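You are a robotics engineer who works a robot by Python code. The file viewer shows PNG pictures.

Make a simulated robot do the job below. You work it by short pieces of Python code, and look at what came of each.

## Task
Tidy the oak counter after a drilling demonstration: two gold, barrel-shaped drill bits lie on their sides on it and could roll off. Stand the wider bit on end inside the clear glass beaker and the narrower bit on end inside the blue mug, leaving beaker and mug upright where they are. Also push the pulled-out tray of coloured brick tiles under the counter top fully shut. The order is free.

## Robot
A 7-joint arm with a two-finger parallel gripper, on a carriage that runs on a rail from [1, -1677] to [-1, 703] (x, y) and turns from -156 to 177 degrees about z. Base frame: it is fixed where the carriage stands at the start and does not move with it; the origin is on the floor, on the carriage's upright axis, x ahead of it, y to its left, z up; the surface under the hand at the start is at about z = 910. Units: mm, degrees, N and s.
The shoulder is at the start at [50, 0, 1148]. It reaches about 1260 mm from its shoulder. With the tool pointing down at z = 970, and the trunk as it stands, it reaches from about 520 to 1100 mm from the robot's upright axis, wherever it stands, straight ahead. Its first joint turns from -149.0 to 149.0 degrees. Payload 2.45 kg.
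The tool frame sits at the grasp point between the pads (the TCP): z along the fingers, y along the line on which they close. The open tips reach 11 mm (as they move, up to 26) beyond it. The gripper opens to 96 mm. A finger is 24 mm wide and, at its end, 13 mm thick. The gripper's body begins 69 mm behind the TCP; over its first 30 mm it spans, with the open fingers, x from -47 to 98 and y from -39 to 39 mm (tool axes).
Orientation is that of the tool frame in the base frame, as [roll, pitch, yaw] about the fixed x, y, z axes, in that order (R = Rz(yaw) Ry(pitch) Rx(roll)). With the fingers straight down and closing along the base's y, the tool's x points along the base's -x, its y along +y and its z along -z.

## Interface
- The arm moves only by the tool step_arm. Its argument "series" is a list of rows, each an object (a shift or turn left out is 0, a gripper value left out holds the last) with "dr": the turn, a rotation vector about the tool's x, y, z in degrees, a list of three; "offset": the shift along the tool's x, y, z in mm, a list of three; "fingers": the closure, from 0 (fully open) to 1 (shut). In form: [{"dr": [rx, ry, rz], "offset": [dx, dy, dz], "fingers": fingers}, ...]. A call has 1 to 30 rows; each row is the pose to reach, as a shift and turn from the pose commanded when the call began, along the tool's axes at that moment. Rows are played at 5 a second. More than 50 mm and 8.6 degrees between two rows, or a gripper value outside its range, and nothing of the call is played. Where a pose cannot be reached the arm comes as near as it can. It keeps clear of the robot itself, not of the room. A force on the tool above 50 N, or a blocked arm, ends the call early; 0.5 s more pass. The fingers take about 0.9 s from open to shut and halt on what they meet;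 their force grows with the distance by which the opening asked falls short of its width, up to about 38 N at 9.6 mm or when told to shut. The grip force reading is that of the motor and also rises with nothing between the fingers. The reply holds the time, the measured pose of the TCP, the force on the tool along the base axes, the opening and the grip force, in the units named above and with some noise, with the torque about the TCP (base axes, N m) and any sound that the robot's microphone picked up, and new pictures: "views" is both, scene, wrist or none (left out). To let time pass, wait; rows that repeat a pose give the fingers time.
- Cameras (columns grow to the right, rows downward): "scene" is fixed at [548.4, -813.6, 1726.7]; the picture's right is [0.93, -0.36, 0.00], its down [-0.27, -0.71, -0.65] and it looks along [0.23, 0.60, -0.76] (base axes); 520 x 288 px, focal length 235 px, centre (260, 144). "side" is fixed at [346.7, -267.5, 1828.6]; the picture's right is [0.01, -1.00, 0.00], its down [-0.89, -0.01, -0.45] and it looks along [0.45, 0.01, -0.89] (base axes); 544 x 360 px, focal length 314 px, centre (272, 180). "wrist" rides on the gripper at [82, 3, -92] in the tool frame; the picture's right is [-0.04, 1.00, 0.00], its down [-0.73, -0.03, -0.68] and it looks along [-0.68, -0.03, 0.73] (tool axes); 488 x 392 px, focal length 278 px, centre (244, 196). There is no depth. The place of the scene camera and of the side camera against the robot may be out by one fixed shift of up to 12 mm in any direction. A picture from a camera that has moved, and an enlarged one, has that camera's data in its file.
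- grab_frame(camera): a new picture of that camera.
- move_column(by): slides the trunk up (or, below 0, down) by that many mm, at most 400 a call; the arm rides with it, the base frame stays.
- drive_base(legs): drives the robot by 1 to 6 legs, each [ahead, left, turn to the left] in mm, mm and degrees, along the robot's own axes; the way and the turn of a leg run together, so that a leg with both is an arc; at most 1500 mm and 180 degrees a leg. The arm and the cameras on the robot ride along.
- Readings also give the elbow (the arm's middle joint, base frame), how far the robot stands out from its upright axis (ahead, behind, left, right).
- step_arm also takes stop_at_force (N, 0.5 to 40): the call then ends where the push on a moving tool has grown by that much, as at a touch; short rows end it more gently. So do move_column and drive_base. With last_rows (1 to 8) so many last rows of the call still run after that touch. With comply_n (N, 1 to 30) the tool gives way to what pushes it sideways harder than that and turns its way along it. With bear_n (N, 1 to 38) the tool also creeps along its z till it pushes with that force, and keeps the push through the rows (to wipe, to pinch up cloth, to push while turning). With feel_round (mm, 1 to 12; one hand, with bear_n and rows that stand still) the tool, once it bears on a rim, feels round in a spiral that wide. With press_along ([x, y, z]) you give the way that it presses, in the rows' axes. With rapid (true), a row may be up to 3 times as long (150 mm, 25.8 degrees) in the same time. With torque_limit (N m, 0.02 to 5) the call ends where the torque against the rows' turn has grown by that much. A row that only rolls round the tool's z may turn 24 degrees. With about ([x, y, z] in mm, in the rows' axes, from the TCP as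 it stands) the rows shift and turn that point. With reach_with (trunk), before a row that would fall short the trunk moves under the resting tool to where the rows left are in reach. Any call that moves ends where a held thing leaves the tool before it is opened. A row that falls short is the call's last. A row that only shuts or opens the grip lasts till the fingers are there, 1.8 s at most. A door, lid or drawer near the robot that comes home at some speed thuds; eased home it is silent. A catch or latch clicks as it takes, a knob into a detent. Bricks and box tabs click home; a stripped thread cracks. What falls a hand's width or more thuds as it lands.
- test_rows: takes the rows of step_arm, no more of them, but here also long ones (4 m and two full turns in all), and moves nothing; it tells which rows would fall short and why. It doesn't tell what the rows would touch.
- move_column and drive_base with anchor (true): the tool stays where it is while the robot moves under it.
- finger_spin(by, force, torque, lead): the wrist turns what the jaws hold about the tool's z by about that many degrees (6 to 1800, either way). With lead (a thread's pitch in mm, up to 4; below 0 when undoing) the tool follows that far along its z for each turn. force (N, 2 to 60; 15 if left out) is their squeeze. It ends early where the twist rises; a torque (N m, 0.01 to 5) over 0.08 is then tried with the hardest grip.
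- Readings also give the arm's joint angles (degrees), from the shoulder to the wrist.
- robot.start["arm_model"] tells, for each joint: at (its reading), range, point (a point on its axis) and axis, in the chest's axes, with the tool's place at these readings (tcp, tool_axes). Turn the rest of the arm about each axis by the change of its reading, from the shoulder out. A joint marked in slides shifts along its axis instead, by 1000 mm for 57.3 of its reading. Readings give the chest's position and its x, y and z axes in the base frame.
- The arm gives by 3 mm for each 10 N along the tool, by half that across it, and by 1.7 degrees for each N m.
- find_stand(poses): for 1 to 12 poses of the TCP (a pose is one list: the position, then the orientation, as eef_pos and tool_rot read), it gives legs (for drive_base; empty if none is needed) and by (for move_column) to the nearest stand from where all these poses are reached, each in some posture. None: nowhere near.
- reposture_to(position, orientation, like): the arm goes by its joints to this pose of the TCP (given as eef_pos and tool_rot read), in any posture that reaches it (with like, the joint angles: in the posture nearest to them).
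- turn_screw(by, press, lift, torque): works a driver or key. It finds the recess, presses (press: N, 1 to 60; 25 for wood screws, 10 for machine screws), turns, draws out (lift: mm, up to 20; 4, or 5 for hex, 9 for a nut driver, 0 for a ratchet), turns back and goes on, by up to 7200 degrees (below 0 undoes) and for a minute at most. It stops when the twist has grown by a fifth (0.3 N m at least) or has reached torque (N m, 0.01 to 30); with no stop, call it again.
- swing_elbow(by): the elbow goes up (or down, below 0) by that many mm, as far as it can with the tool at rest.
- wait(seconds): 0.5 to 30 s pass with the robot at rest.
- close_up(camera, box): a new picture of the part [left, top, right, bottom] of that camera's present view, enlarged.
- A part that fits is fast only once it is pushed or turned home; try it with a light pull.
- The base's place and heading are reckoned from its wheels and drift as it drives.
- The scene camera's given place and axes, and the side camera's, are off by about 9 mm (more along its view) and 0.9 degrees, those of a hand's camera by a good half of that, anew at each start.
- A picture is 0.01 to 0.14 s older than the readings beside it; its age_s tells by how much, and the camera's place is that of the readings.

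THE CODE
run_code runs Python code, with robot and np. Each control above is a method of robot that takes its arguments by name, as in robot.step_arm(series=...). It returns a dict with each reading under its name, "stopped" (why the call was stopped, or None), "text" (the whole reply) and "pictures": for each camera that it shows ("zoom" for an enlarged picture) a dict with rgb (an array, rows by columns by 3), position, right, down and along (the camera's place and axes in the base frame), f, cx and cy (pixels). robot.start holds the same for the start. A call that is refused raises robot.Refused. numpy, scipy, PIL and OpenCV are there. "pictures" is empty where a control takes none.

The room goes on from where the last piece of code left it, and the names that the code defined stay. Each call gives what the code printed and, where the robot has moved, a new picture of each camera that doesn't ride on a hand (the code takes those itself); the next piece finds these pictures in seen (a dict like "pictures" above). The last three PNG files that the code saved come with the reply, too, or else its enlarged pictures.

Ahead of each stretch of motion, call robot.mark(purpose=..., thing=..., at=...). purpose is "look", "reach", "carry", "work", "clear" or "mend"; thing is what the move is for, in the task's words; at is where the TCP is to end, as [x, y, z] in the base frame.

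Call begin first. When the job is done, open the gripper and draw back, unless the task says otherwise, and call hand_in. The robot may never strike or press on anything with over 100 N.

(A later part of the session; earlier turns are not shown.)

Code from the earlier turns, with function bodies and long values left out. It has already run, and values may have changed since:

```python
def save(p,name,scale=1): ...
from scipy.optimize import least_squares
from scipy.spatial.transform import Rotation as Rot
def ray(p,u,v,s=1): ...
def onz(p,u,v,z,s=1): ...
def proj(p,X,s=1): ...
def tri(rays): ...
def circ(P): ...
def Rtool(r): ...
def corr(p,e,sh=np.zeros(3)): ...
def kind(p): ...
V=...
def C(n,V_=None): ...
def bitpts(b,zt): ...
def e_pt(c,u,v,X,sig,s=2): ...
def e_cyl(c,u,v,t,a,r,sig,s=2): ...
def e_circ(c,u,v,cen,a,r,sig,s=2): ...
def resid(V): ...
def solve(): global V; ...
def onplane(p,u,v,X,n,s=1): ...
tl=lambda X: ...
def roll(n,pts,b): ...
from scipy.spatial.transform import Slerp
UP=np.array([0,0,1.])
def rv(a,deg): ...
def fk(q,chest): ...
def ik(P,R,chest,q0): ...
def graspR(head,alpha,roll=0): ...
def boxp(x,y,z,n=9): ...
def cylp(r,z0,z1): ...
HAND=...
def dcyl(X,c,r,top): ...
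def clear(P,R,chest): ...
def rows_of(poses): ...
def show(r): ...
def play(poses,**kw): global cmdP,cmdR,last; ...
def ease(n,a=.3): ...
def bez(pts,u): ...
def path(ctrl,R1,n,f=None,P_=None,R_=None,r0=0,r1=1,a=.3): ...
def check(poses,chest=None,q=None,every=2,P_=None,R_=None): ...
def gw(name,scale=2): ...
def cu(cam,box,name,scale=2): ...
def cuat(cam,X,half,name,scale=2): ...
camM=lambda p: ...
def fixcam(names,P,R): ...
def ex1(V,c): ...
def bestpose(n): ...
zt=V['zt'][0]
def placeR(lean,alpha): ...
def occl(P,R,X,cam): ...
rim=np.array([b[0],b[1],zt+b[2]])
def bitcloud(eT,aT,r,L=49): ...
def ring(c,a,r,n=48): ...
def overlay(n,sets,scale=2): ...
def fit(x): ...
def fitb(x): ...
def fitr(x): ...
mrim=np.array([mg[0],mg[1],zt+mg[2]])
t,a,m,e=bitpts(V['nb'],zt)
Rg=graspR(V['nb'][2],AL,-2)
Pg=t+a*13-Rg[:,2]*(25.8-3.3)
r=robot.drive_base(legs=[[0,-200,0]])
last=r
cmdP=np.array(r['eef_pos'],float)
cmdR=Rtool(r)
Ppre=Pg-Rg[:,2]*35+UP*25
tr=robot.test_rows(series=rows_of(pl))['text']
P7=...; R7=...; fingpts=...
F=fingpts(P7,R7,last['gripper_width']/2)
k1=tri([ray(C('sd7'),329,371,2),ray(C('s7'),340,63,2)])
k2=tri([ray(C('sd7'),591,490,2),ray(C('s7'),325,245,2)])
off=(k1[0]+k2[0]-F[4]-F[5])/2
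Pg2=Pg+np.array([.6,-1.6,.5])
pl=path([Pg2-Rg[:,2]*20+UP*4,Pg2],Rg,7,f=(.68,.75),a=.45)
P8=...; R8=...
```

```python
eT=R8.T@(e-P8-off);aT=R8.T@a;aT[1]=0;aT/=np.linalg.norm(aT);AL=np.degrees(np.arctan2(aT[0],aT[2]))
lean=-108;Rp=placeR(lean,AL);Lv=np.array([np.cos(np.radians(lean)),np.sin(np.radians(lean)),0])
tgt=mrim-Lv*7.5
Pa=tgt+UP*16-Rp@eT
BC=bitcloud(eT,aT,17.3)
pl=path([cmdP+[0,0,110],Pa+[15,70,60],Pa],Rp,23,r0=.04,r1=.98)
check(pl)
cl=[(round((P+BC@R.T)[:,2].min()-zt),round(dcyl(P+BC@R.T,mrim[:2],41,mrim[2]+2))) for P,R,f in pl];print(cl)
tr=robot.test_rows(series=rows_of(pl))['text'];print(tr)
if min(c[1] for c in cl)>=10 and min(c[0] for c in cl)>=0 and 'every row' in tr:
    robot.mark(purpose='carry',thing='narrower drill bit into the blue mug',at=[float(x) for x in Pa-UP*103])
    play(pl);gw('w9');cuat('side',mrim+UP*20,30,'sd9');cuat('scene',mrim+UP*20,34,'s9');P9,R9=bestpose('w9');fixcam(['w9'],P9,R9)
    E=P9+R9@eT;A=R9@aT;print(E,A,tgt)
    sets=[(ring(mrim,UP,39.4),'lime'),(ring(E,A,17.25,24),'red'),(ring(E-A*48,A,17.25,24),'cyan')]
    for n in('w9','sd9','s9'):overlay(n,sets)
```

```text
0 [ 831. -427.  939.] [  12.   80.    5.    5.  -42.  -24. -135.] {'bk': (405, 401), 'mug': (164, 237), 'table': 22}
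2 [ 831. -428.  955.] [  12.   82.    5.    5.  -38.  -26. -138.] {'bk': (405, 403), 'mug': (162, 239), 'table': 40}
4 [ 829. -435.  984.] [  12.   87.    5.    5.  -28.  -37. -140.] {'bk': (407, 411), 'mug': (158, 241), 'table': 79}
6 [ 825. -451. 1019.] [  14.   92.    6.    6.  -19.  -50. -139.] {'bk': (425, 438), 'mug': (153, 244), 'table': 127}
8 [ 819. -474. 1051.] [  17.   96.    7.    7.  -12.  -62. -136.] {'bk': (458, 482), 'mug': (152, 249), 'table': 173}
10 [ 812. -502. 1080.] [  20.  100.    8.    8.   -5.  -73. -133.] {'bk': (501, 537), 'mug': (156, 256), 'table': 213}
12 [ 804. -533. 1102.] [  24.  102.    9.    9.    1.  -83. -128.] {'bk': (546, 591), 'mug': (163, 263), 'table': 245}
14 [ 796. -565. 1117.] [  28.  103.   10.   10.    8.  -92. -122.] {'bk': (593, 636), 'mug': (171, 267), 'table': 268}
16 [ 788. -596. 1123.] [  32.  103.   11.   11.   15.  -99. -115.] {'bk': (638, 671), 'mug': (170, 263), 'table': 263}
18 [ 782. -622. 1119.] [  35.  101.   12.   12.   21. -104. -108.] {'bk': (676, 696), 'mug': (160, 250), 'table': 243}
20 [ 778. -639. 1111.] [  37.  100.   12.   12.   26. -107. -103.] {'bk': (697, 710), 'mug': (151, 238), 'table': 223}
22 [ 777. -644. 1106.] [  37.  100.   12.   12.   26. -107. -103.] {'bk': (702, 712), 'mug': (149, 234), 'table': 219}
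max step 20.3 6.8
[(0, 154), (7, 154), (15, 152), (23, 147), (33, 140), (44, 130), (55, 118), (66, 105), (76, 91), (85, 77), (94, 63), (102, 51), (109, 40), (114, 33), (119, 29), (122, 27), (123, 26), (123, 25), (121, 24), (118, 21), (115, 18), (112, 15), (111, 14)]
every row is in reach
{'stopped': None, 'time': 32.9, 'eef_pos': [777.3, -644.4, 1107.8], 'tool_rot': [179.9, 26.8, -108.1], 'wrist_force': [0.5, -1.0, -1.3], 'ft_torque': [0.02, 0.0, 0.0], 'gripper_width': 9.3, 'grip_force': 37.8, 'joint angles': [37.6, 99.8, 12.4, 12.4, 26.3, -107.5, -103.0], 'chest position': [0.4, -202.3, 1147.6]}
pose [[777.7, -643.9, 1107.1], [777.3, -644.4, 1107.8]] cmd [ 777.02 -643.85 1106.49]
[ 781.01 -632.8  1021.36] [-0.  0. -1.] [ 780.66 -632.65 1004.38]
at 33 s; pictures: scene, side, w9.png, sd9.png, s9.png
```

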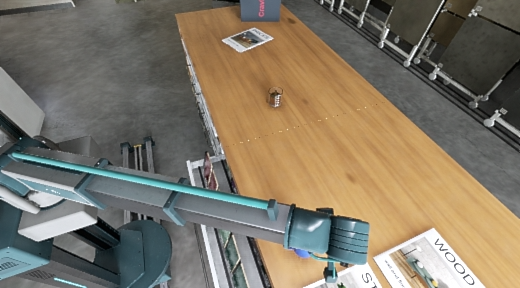

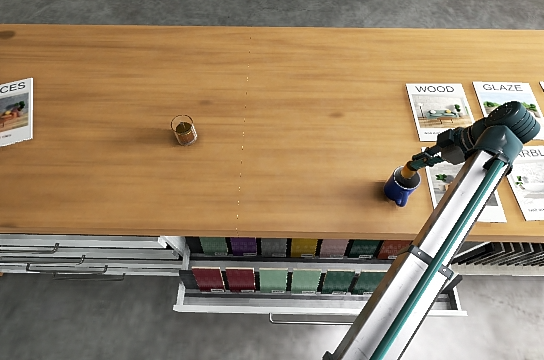

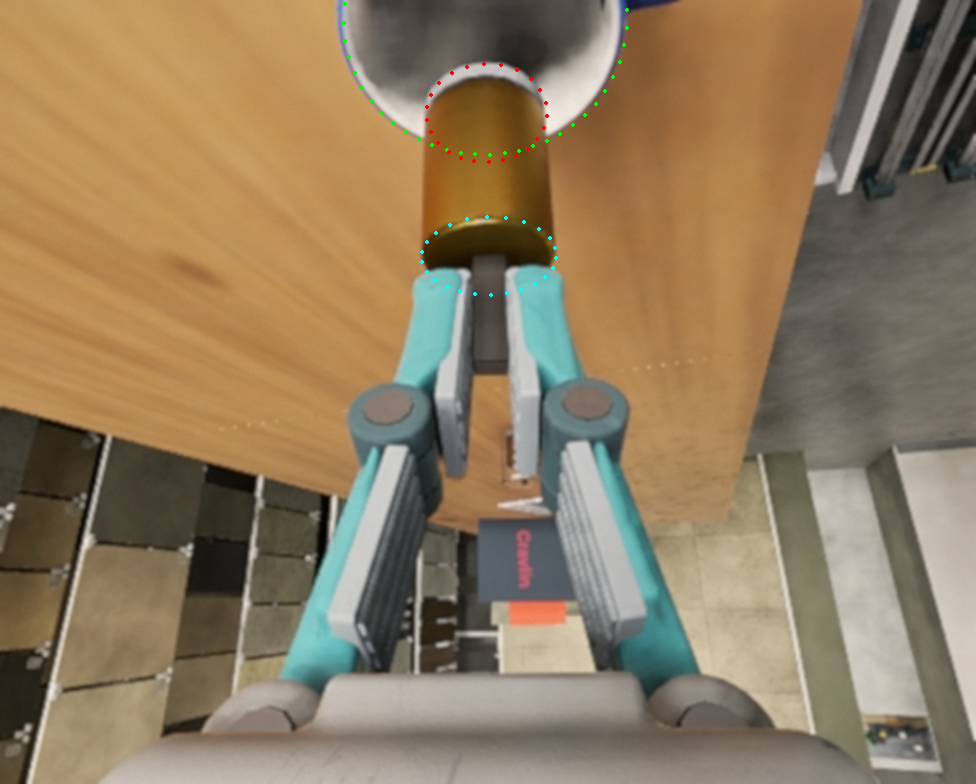

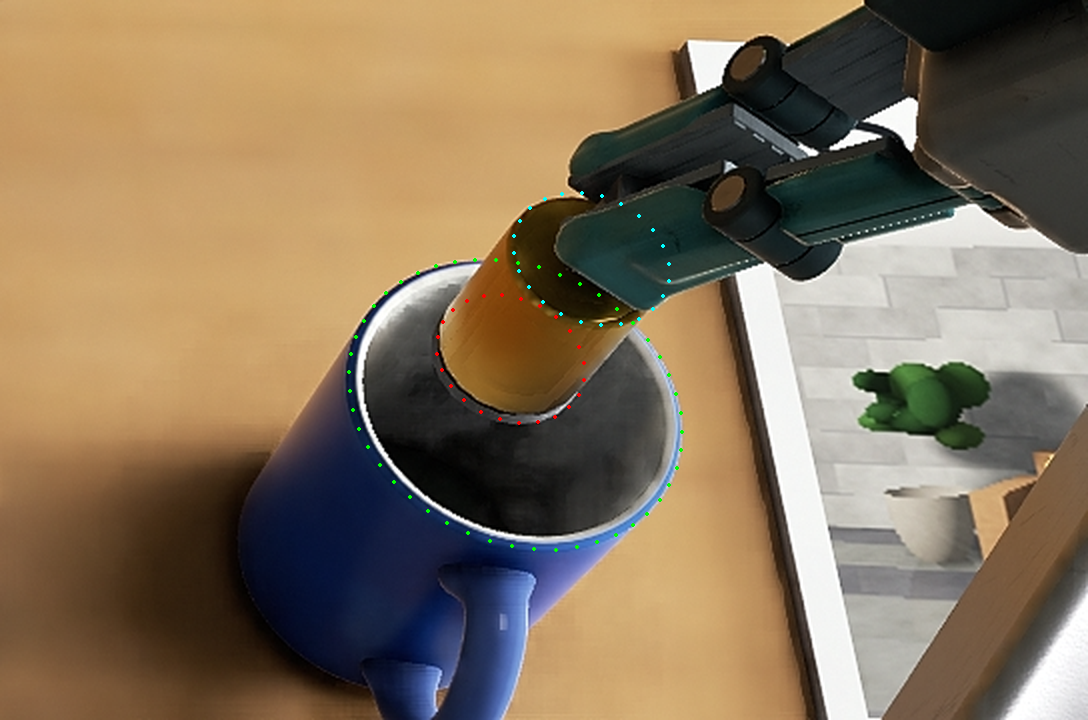

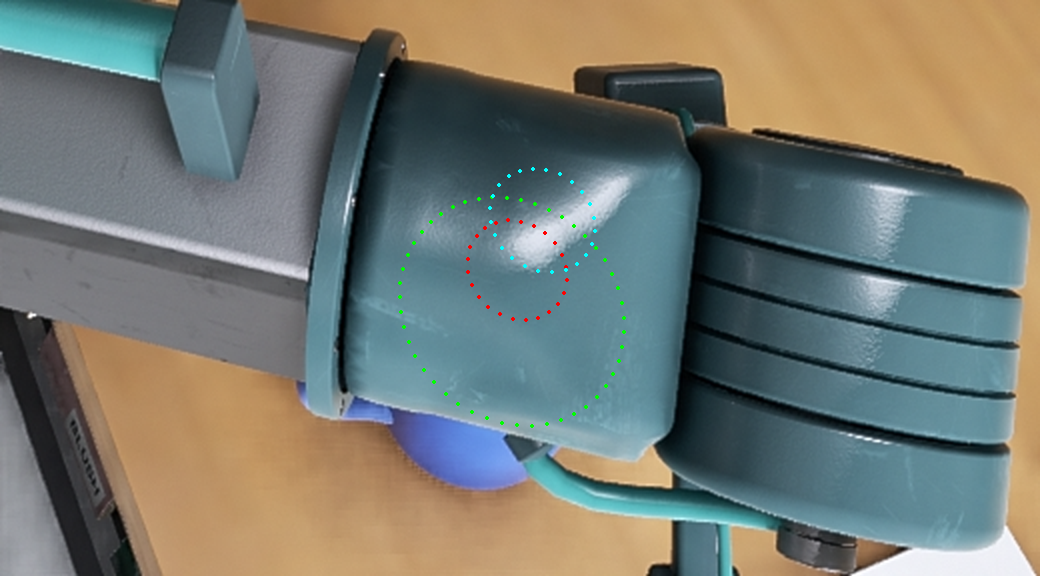

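```python
robot.mark(purpose='carry',thing='narrower drill bit into the blue mug',at=[float(x) for x in cmdP-UP*104])
dz=[2,7,17,32,47,62,77,89,95,98.5]+list(100.5+1.2*np.arange(10))
pl=[(cmdP+np.array([.4,-.3,0])*min(1,d/7)-UP*d,cmdR,None) for d in dz]
play(pl,stop_at_force=3);gw('w10');cuat('side',mrim,26,'sd10');P10,R10=bestpose('w10');print(P10+R10@eT)
```

```text
time: 39.1
eef_pos: [778.3, -645.1, 1001.9]
tool_rot: [179.9, 26.7, -108.1]
wrist_force: [-0.5, 0.0, 0.5]
ft_torque: [0.03, 0.02, -0.01]
gripper_width: 9.3
grip_force: 37.7
joint angles: [37.6, 93.1, 12.1, 12.1, 25.5, -101.4, -106.1]
elbow: [670.0, -676.3, 1189.3]
joints allow a turn about the tool's z of: [270.0, -60.0]
trunk travel left (down, up): [-653.0, 57.0]
robot x, y, heading: [-1.4, -204.7, 0.3]
stands out: [808.0, 219.0, 1115.0, 1685.0]
chest position: [0.3, -202.3, 1147.6]
chest axes: [[1.0, 0.0024, 0.0001], [-0.0024, 1.0, 0.0], [-0.0001, 0.0, 1.0]]
stopped in row 18: the force on the tool changed by as much as was asked; the commanded pose now lies on the row's line, as far along as the tool got
pose [[778.3, -644.5, 1001.2], [778.3, -645.1, 1001.9]] cmd [ 778.3 -645.1 1001.9]
[ 781.89 -633.57  915.44]
at 39 s; pictures: scene, side, w10.png, sd10.png
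```

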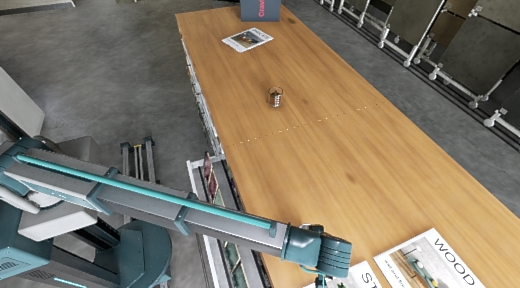

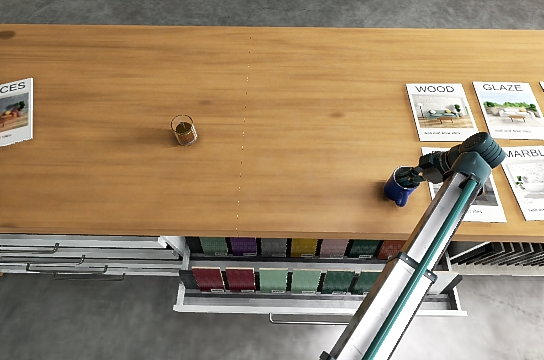

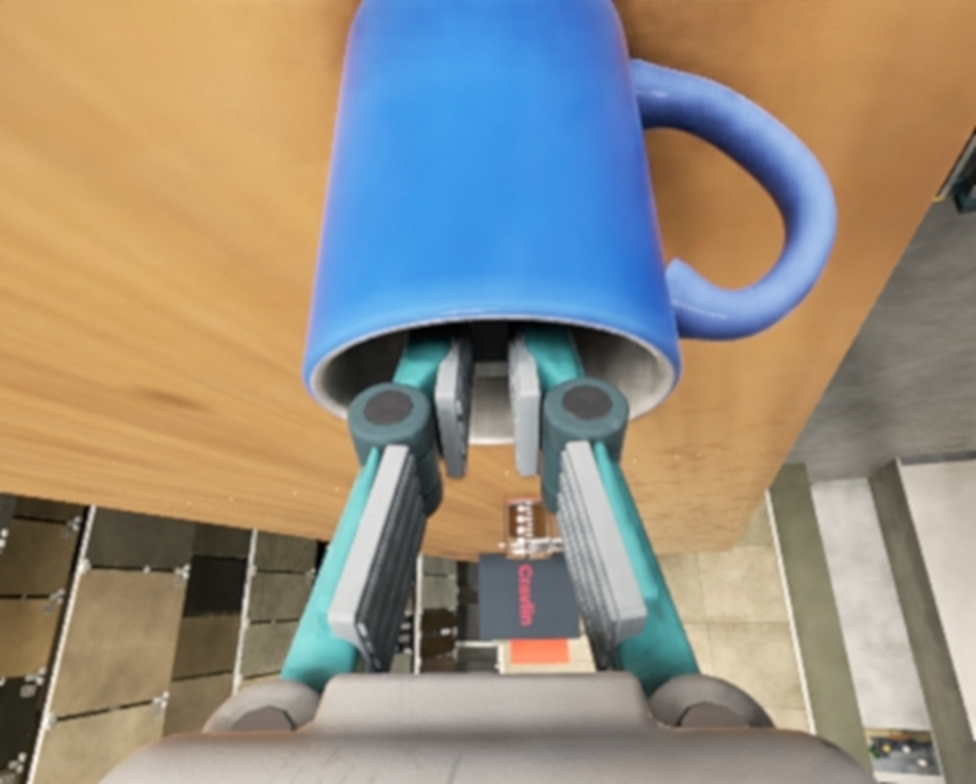

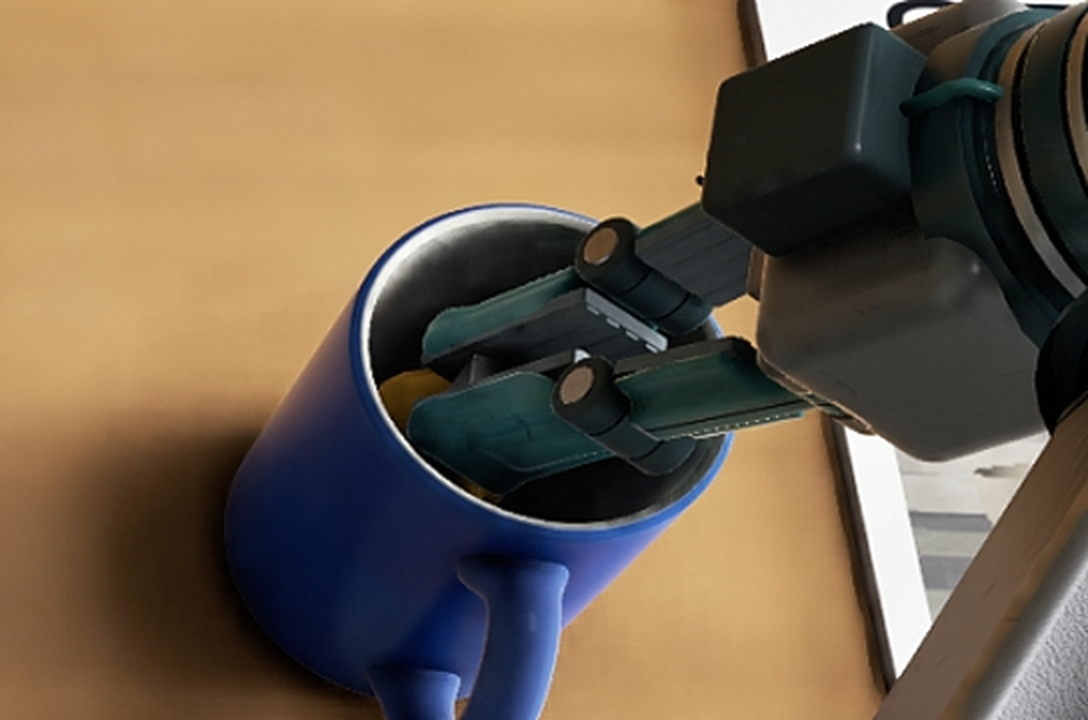

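```python
def fh(x):
    X=np.array([x[0],0,x[1]]);Y=np.array([0,1.,0]);r=[]
    for n,u,v,sc in[('h_side',200,423,2),('h_side',900,437,2),('h_scene',571,210,2.5),('h_scene',674,700,2.5)]:
        o,d=ray(C(n),u,v,sc);nn=np.cross(d,Y);nn/=np.linalg.norm(nn);r.append((X-o)@nn)
    X=np.array([0,x[2],x[1]])
    for n,u,v,sc in[('h_side',135,370,2),('h_scene',588,125,2.5)]:
        o,d=ray(C(n),u,v,sc);nn=np.cross(d,[1,0,0]);nn/=np.linalg.norm(nn);r.append((X-o)@nn)
    return r
o=least_squares(fh,[408,525,-250]);print('bar x,z, left y',o.x,o.fun);hx,hz,hy=o.x
print('right end',onz(C('h_side'),963,390,hz,2),'bar edges',onz(C('h_side'),550,416,hz,2),onz(C('h_side'),550,445,hz,2),'foot',onz(C('h_side'),135,341,hz,2))
cu('side',[160,260,260,326],'tr2')
for u,v in[(0,392),(300,459),(450,528),(600,580)]: print('shut handle',[onplane(C('tr_side_L'),u,v,[x,0,0],[1,0,0],2.5) for x in(600,620)])
for u,v in[(385,365),(565,440),(720,510),(842,560)]: print('shut handle leg',[onplane(C('tr_side_L'),u,v,[x,0,0],[1,0,0],2.5) for x in(615,635)])
chest=np.array(last['chest position'])
def pushR(tilt,camaz):
    z=np.array([np.sin(np.radians(tilt)),0,-np.cos(np.radians(tilt))]);x=np.array([np.cos(np.radians(camaz)),np.sin(np.radians(camaz)),0]);x-=z*(x@z);x/=np.linalg.norm(x);return np.c_[x,np.cross(z,x),z]
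for tilt in(10,15,20,25):
    for y in(-430,-460):
        R=pushR(tilt,-90);print(tilt,y,[ik(np.array([x,y,z]),R,chest,[45,45,2,2,30,-30,-130]).round(0) for x,z in[(365,620),(370,530),(610,530)]])
```

```text
bar x,z, left y [ 412.58  522.18 -249.4 ] [-0.17 -0.12 -0.02  0.32  0.1  -0.11]
right end [ 431.67 -606.47  522.18] bar edges [ 418.21 -427.97  522.18] [ 406.87 -427.43  522.18] foot [ 444.76 -249.06  522.18]
shut handle [array([600.  , 654.78, 770.61]), array([620.  , 729.29, 685.92])]
shut handle [array([600.  , 600.45, 626.96]), array([620.  , 670.53, 530.57])]
shut handle [array([600.  , 635.29, 427.37]), array([620.  , 708.22, 314.73])]
shut handle [array([600.  , 641.24, 234.81]), array([620.  , 714.65, 106.49])]
shut handle leg [array([615.  , 465.46, 776.99]), array([635.  , 521.15, 697.66])]
shut handle leg [array([615.  , 463.23, 617.38]), array([635.  , 518.75, 525.81])]
shut handle leg [array([615.  , 469.23, 422.85]), array([635.  , 525.21, 316.35])]
shut handle leg [array([615.  , 466.27, 245.98]), array([635.  , 522.02, 125.91])]
10 -430 [array([  39.,   49.,    0.,    0.,   10.,  -41., -136.]), array([  39.,   42.,    2.,    2.,   11.,  -35., -138.]), array([  24.,   55.,    7.,    7.,    6.,  -46., -117.])]
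10 -460 [array([  43.,   50.,    1.,    1.,   10.,  -43., -140.]), array([  42.,   43.,    3.,    3.,   11.,  -37., -141.]), array([  26.,   55.,    7.,    7.,    6.,  -46., -120.])]
15 -430 [array([  41.,   47.,    0.,    0.,   16.,  -37., -144.]), array([  41.,   40.,    2.,    2.,   19.,  -30., -147.]), array([  24.,   54.,    7.,    7.,   10.,  -40., -121.])]
15 -460 [array([  45.,   49.,    1.,    1.,   17.,  -39., -147.]), array([  44.,   42.,    3.,    3.,   20.,  -33., -150.]), array([  27.,   54.,    7.,    7.,   10.,  -41., -124.])]
20 -430 [array([  43.,   46.,    0.,    0.,   25.,  -33., -153.]), array([  43.,   39.,    2.,    2.,   30.,  -27., -159.]), array([  25.,   52.,    6.,    6.,   15.,  -35., -126.])]
20 -460 [array([  47.,   47.,    1.,    1.,   25.,  -36., -156.]), array([  46.,   41.,    2.,    2.,   30.,  -30., -161.]), array([  28.,   53.,    7.,    7.,   16.,  -36., -129.])]
25 -430 [array([  46.,   44.,   -0.,   -0.,   36.,  -31., -165.]), array([  45.,   37.,    2.,    2.,   44.,  -26., -173.]), array([  26.,   51.,    6.,    6.,   22.,  -30., -133.])]
25 -460 [array([  49.,   46.,    0.,    0.,   35.,  -34., -166.]), array([  48.,   39.,    2.,    2.,   42.,  -28., -174.]), array([  29.,   52.,    6.,    6.,   23.,  -32., -136.])]
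at 39 s; pictures: tr2.png
```

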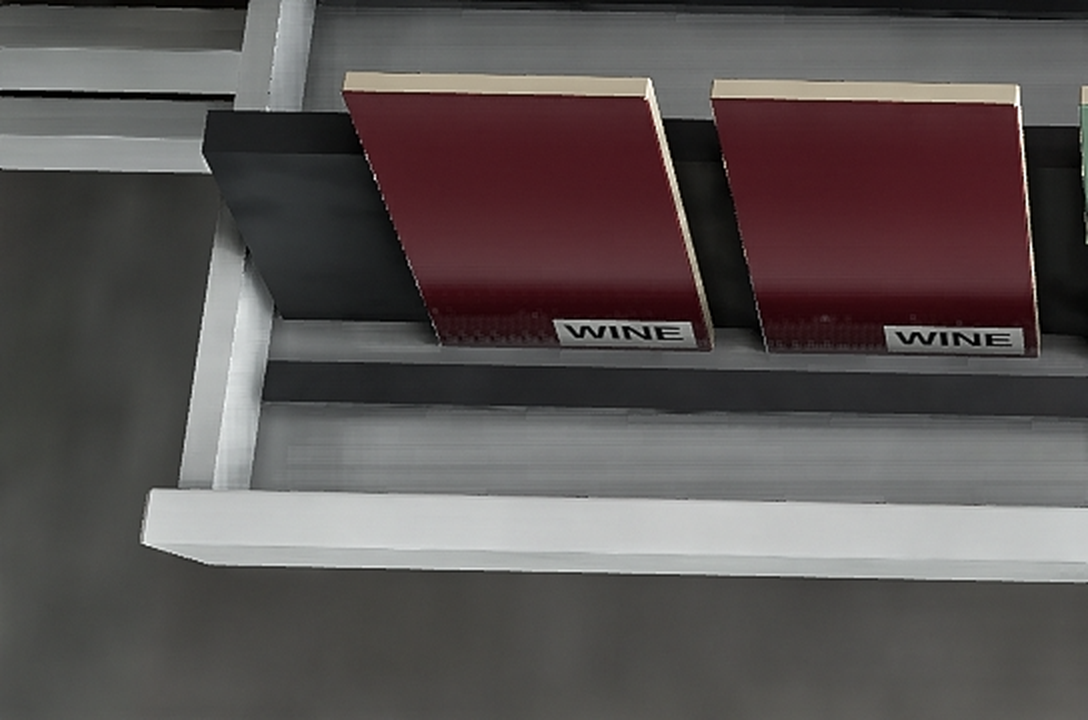

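```python
Rt=pushR(12,-90);Pt=np.array([374,-445,528.])
A0=cmdP+UP*42
curve=np.array([cmdP+UP*d for d in np.linspace(0,42,20,endpoint=False)]+[bez([A0,A0+UP*75,[470,-655,1150],[365,-570,850],[355,-465,610],Pt],u) for u in np.linspace(0,1,400)])
sL=np.r_[0,np.cumsum(np.linalg.norm(np.diff(curve,axis=0),axis=1))];sl=Slerp([0,1],Rot.from_matrix([cmdR,Rt]))
pl=[(cmdP,cmdR,.825)]
for u in ease(29,.3):
    d=u*sL[-1];w=np.clip((d-70)/(sL[-1]-90),0,1)
    pl.append((np.array([np.interp(d,sL,curve[:,i]) for i in range(3)]),sl(w).as_matrix(),.825 if d<250 else .99))
print(sL[-1]);check(pl)
FT=boxp((-12,12),(-23,23),(-20,26),4)
print([round(dcyl(P+FT@R.T,mrim[:2],41,mrim[2]+1)) for P,R,f in pl[:12]],[(P-cmdP).round(0).tolist() for P,R,f in pl[:9]])
def dbox(X,lo,hi): return np.linalg.norm(np.maximum(np.maximum(np.array(lo)-X,X-np.array(hi)),0),axis=1).min()
ALLP=np.vstack([FT,HAND])
d1=min(dbox(P+ALLP@R.T,[638,-2000,0],[1500,2000,910]) for P,R,f in pl);d2=min(dbox(P+ALLP@R.T,[495,-1000,480],[700,100,705]) for P,R,f in pl);d3=min(dbox(P+ALLP@R.T,[406,-1000,480],[700,100,560]) for P,R,f in pl)
print(d1,d2,d3);tr=robot.test_rows(series=rows_of(pl))['text'];print(tr)
if min(d1,d2)>40 and d3>5 and 'every row' in tr:
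    robot.mark(purpose='reach',thing='handle of the pulled-out tray of brick tiles',at=[float(x) for x in Pt])
    play(pl);gw('w11');P11,R11=bestpose('w11');fixcam(['w11'],P11,R11)
    overlay('w11',[(np.array([[hx,y,hz] for y in np.linspace(-490,-250,25)]),'red')])
    cu('scene',[266,220,338,260],'mug_after');cuat('scene',Pt,26,'s11')
```

```text
880.0456637499435
0 [ 778. -645. 1002.] [  37.   93.   12.   12.   26. -101. -106.] {'bk': (680, 693), 'mug': (52, 143), 'table': 114}
2 [ 778. -645. 1016.] [  37.   94.   12.   12.   26. -102. -106.] {'bk': (682, 695), 'mug': (65, 155), 'table': 128}
4 [ 775. -645. 1055.] [  38.   97.   12.   12.   26. -105. -105.] {'bk': (690, 703), 'mug': (103, 191), 'table': 167}
6 [ 723. -644. 1082.] [  39.   99.   11.   11.   25. -107. -107.] {'bk': (709, 727), 'mug': (135, 229), 'table': 197}
8 [ 650. -638. 1077.] [  42.   99.    9.    9.   22. -107. -112.] {'bk': (724, 750), 'mug': (151, 250), 'table': 196}
10 [ 580. -626. 1046.] [  45.   98.    7.    7.   20. -105. -117.] {'bk': (735, 767), 'mug': (170, 259), 'table': 171}
12 [ 521. -609.  999.] [  47.   95.    5.    5.   18. -101. -123.] {'bk': (741, 777), 'mug': (199, 267), 'table': 129}
14 [ 473. -590.  942.] [  48.   90.    4.    4.   16.  -95. -128.] {'bk': (746, 781), 'mug': (239, 279), 'table': 77}
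16 [ 435. -568.  878.] [  49.   84.    2.    2.   15.  -87. -133.] {'bk': (751, 780), 'mug': (280, 296), 'table': 18}
18 [ 406. -544.  810.] [  50.   76.    1.    1.   14.  -77. -137.] {'bk': (751, 775), 'mug': (312, 321), 'table': -45}
20 [ 385. -519.  740.] [  49.   67.    1.    1.   13.  -65. -140.] {'bk': (745, 769), 'mug': (337, 349), 'table': -111}
22 [ 373. -493.  669.] [  47.   57.    1.    1.   13.  -54. -142.] {'bk': (734, 757), 'mug': (357, 372), 'table': -179}
24 [ 368. -470.  605.] [  45.   50.    1.    1.   14.  -44. -143.] {'bk': (721, 743), 'mug': (369, 389), 'table': -243}
26 [ 370. -453.  557.] [  43.   45.    2.    2.   14.  -37. -143.] {'bk': (709, 729), 'mug': (375, 397), 'table': -290}
28 [ 373. -446.  531.] [  41.   42.    3.    3.   14.  -34. -142.] {'bk': (701, 721), 'mug': (375, 397), 'table': -316}
29 [ 374. -445.  528.] [  41.   42.    3.    3.   14.  -34. -142.] {'bk': (700, 720), 'mug': (374, 397), 'table': -319}
max step 38.8 1.6
[0, 0, 0, 0, 21, 40, 49, 57, 78, 104, 133, 163] [[0.0, 0.0, 0.0], [0.0, 0.0, 4.0], [0.0, 0.0, 14.0], [0.0, 0.0, 31.0], [-3.0, -0.0, 54.0], [-24.0, -0.0, 72.0], [-55.0, 1.0, 81.0], [-91.0, 3.0, 81.0], [-128.0, 7.0, 75.0]]
63.24468909003724 83.03762694962819 4.096901221860719
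would fall short: row 25, 26, 27, 28, 29, 30 (row 25: the arm would meet the robot's body; short by 18.0 mm and 1.0 degrees; no clear posture reaches the last pose from here; it does with the tool turned by [0.0, 30.0, 0.0] degrees about the base axes; with reach_with the robot looks for a place from which the rows are in reach)
at 39 s; pictures: scene, side
```

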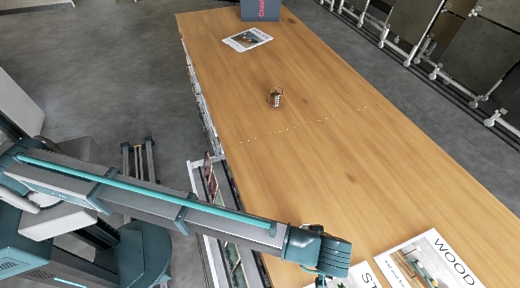

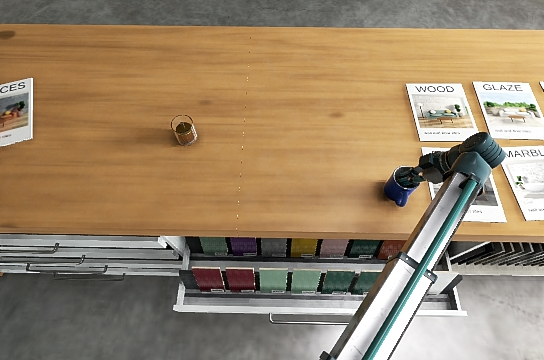

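```python
Rt=rv([0,1,0],-9)@placeR(-90,19);Pt=np.array([370,-450,528.]);Ph=Pt+UP*190
curve=np.array([cmdP+UP*d for d in np.linspace(0,42,20,endpoint=False)]+[bez([A0,A0+UP*85,[490,-655,1140],[370,-570,900],Ph],u) for u in np.linspace(0,1,400)])
sL=np.r_[0,np.cumsum(np.linalg.norm(np.diff(curve,axis=0),axis=1))];sl=Slerp([0,1],Rot.from_matrix([cmdR,Rt]))
pl=[(cmdP,cmdR,.825)]
for u in ease(25,.35):
    d=u*sL[-1];w=np.clip((d-70)/(sL[-1]-80),0,1)
    pl.append((np.array([np.interp(d,sL,curve[:,i]) for i in range(3)]),sl(w).as_matrix(),.825 if d<250 else 1.0))
print(sL[-1]);check(pl)
print([round(dcyl(P+FT@R.T,mrim[:2],41,mrim[2]+1)) for P,R,f in pl[:12]],[(P-cmdP).round(0).tolist() for P,R,f in pl[:9]])
pp=pl+[(Pt,Rt,1)]
d1=min(dbox(P+ALLP@R.T,[638,-2000,0],[1500,2000,910]) for P,R,f in pp);d2=min(dbox(P+ALLP@R.T,[495,-1000,480],[700,100,705]) for P,R,f in pp);d3=min(dbox(P+ALLP@R.T,[406,-1000,480],[700,100,560]) for P,R,f in pp)
print(d1,d2,d3);tr=robot.test_rows(series=rows_of(pl+[(Ph+[x,0,0],Rt,1) for x in(60,150,270)]))['text'];print(tr)
if min(d1,d2)>40 and d3>5 and 'every row' in tr:
    robot.mark(purpose='reach',thing='handle of the pulled-out tray of brick tiles',at=[float(x) for x in Pt])
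    play(pl);gw('w11');P11,R11=bestpose('w11');fixcam(['w11'],P11,R11)
    overlay('w11',[(np.array([[hx,y,hz] for y in np.linspace(-490,-250,25)]),'red')])
    cu('scene',[266,220,338,260],'mug_after');cu('side',[365,160,440,210],'mug_after2')
```

```text
733.5756647509478
0 [ 778. -645. 1002.] [  37.   93.   12.   12.   26. -101. -106.] {'bk': (680, 693), 'mug': (52, 143), 'table': 114}
2 [ 778. -645. 1016.] [  37.   94.   12.   12.   26. -102. -106.] {'bk': (682, 695), 'mug': (65, 155), 'table': 128}
4 [ 776. -645. 1056.] [  38.   97.   12.   12.   26. -105. -105.] {'bk': (690, 703), 'mug': (103, 191), 'table': 168}
6 [ 727. -645. 1089.] [  40.   99.   11.   11.   26. -108. -107.] {'bk': (712, 728), 'mug': (139, 233), 'table': 201}
8 [ 653. -639. 1089.] [  43.  100.    9.    9.   25. -109. -112.] {'bk': (731, 754), 'mug': (158, 258), 'table': 203}
10 [ 579. -627. 1065.] [  46.   99.    8.    8.   23. -109. -118.] {'bk': (746, 776), 'mug': (182, 272), 'table': 181}
12 [ 514. -609. 1025.] [  48.   97.    6.    6.   22. -107. -124.] {'bk': (756, 791), 'mug': (213, 284), 'table': 142}
14 [ 461. -585.  972.] [  51.   92.    4.    4.   21. -104. -130.] {'bk': (762, 799), 'mug': (251, 297), 'table': 91}
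16 [ 420. -557.  911.] [  52.   86.    3.    3.   20.  -98. -136.] {'bk': (762, 800), 'mug': (292, 311), 'table': 32}
18 [ 392. -525.  847.] [  52.   79.    2.    2.   19.  -90. -141.] {'bk': (756, 794), 'mug': (323, 329), 'table': -31}
20 [ 376. -493.  788.] [  51.   71.    1.    1.   19.  -82. -145.] {'bk': (744, 783), 'mug': (344, 347), 'table': -88}
22 [ 371. -467.  744.] [  49.   66.    1.    1.   20.  -76. -147.] {'bk': (730, 771), 'mug': (356, 358), 'table': -131}
24 [ 370. -452.  721.] [  48.   62.    1.    1.   20.  -72. -147.] {'bk': (721, 762), 'mug': (362, 363), 'table': -153}
25 [ 370. -450.  718.] [  48.   62.    1.    1.   20.  -72. -147.] {'bk': (719, 761), 'mug': (362, 363), 'table': -156}
max step 39.3 1.3
[0, 0, 0, 0, 22, 43, 55, 63, 83, 109, 138, 169] [[0.0, 0.0, 0.0], [0.0, 0.0, 4.0], [0.0, 0.0, 14.0], [0.0, 0.0, 31.0], [-2.0, -0.0, 54.0], [-21.0, -0.0, 75.0], [-52.0, 1.0, 87.0], [-88.0, 3.0, 90.0], [-126.0, 6.0, 87.0]]
63.24468909003724 95.60189417877297 8.826303198845665
every row is in reach
{'stopped': None, 'time': 45.3, 'eef_pos': [368.7, -451.2, 716.6], 'tool_rot': [-170.5, 18.7, -86.9], 'wrist_force': [0.2, -0.5, -1.2], 'ft_torque': [0.0, -0.02, -0.02], 'gripper_width': 0.0, 'grip_force': 28.9, 'joint angles': [48.2, 61.9, 0.8, 0.8, 20.2, -71.7, -147.6], 'chest position': [0.3, -202.3, 1147.6]}
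pose [[368.5, -449.4, 717.0], [368.7, -451.2, 716.6]] cmd [ 370. -450.  718.]
at 45 s; pictures: scene, side, w11.png, mug_after.png, mug_after2.png
```

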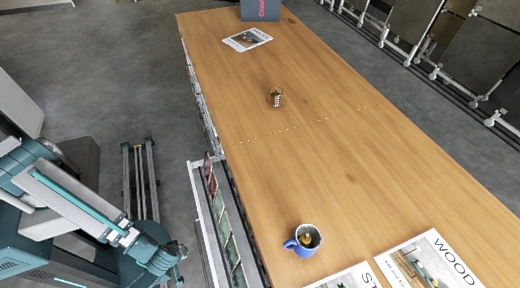

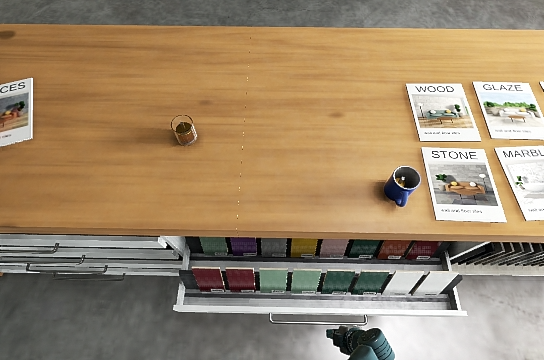

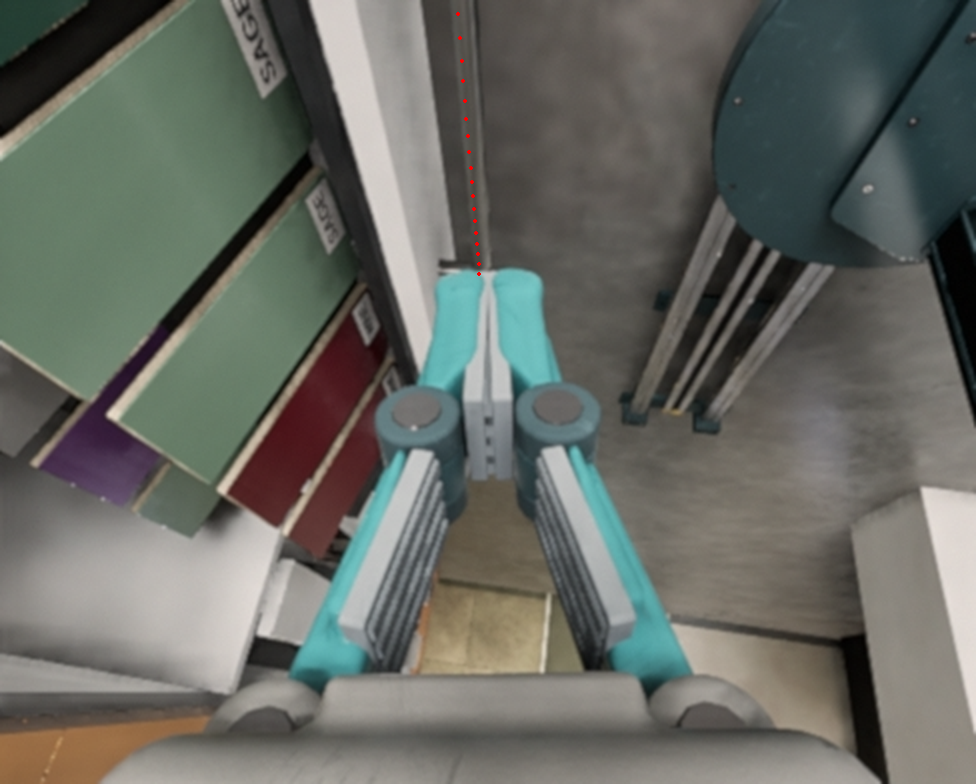

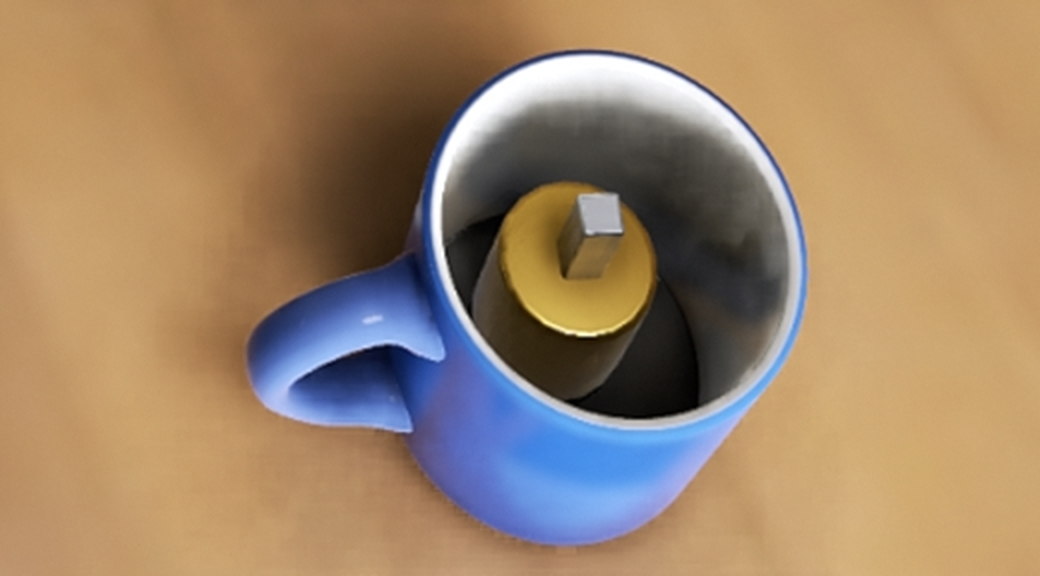

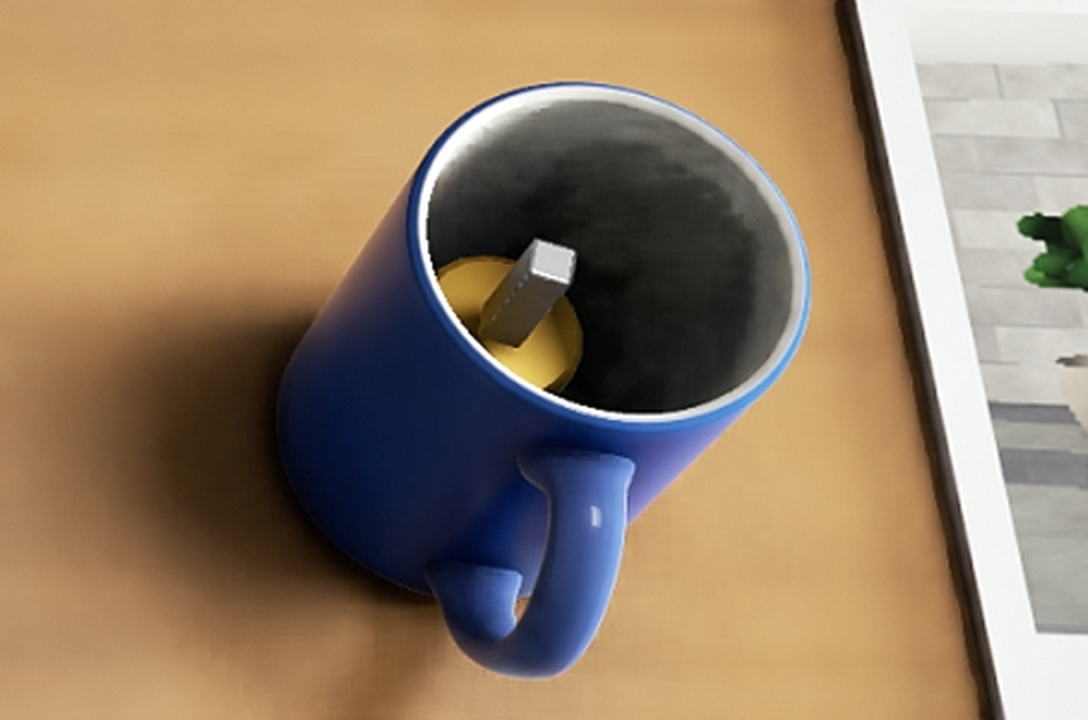

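```python
robot.mark(purpose='reach',thing='handle of the pulled-out tray of brick tiles',at=[float(x) for x in Pt])
r=robot.move_column(by=-189);last=r;show(r);cmdP=cmdP-UP*189
gw('w12');P12,R12=bestpose('w12');fixcam(['w12'],P12,R12)
overlay('w12',[(np.array([[hx,y,hz] for y in np.linspace(-490,-250,25)]),'red')])
cuat('side',Pt+[40,0,0],30,'sd12')
print(robot.test_rows(series=rows_of([(cmdP+[x,0,0],cmdR,None) for x in(20,60,150,290)]))['text'])
```

```text
{'stopped': None, 'time': 48.1, 'eef_pos': [369.6, -450.3, 528.0], 'tool_rot': [-170.5, 18.7, -86.9], 'wrist_force': [1.0, -0.4, -1.1], 'ft_torque': [0.0, 0.03, -0.03], 'gripper_width': 0.0, 'grip_force': 28.7, 'joint angles': [48.1, 62.0, 0.8, 0.8, 20.1, -71.7, -147.5], 'chest position': [-0.1, -202.2, 959.1]}
pose [[369.5, -451.0, 527.1], [369.6, -450.3, 528.0]] cmd [ 370. -450.  529.]
every row is in reach
at 48 s; pictures: scene, side, w12.png, sd12.png
```

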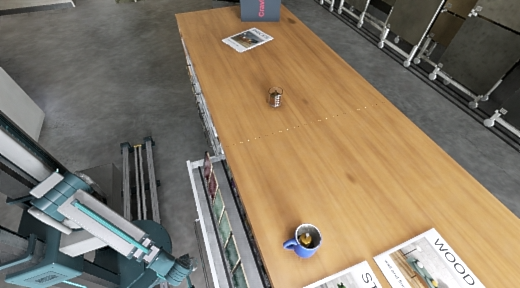

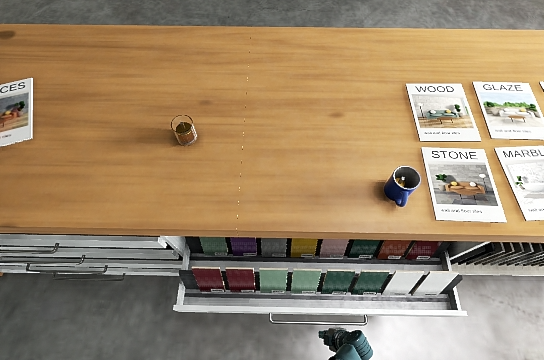

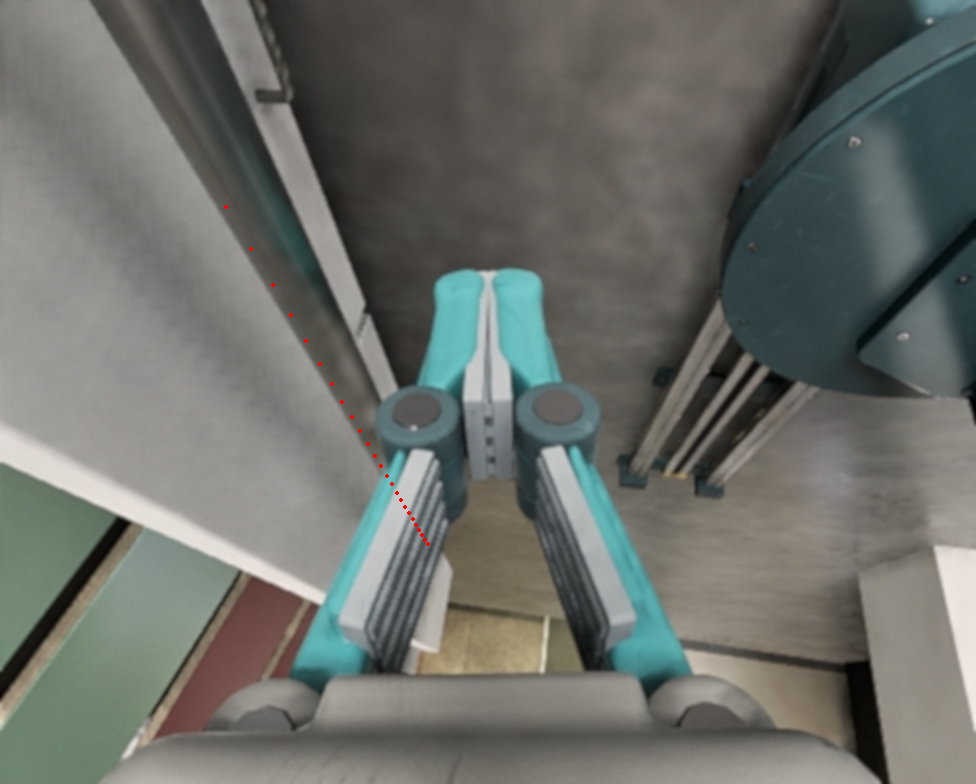

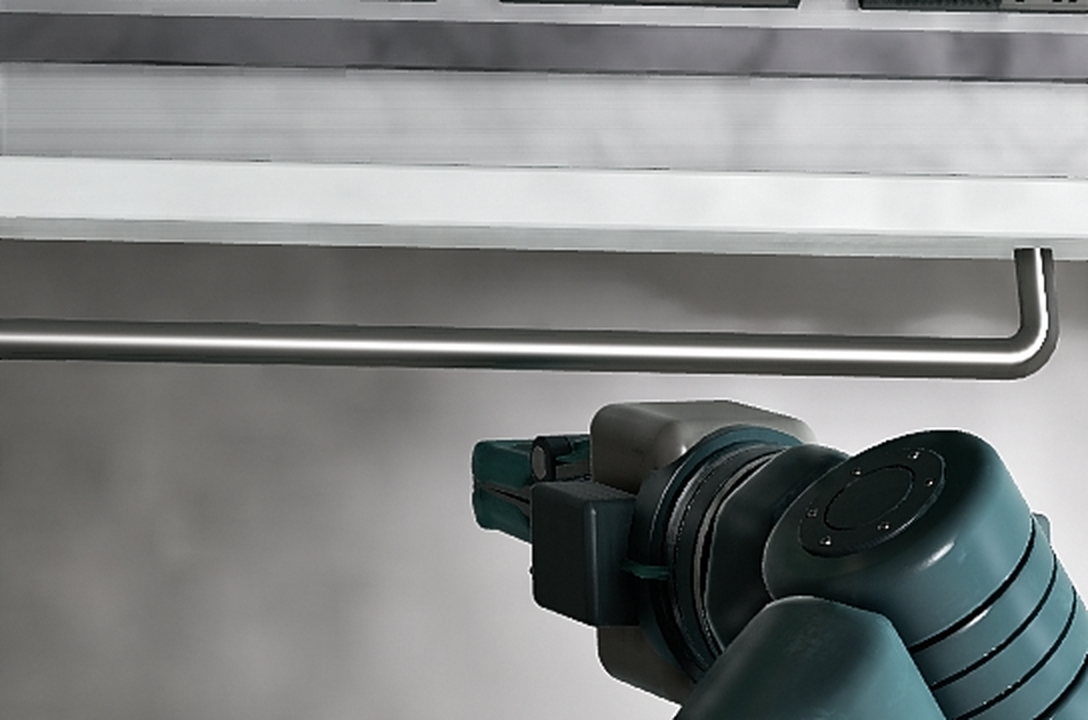

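```python
print('lower shut handle',onplane(C('w12'),288,95,[0,-249,0],[0,1,0],2),onplane(C('w12'),256,96,[0,-249,0],[0,1,0],2))
robot.mark(purpose='work',thing='push the tray of brick tiles shut',at=[595.,-450.,525.])
st=[3,5,5,4,4,4,6,8,10,12,13,13,13,13,13,13,12,11,9,7,5,3];xs=np.cumsum(st);print(xs[-1])
pl=[(cmdP+[x,0,-3*min(1,x/12)],cmdR,None) for x in xs]
r=play(pl);print([l for l in r['text'].split('\n') if 'sound' in l or 'heard' in l]);gw('w13');cu('side',[140,215,480,340],'sd13',2.5)
```

```text
lower shut handle [ 616.03 -249.    148.59] [ 644.98 -249.    152.47]
186
{'stopped': None, 'time': 52.9, 'eef_pos': [553.7, -449.3, 525.9], 'tool_rot': [-170.6, 18.8, -86.9], 'wrist_force': [-4.2, 2.0, 2.6], 'ft_torque': [0.0, -0.02, 0.06], 'gripper_width': 0.0, 'grip_force': 28.6, 'joint angles': [34.2, 67.9, 4.4, 4.4, 21.6, -72.8, -133.0], 'chest position': [-0.3, -202.1, 959.2]}
[]
at 53 s; pictures: scene, side, w13.png, sd13.png
```

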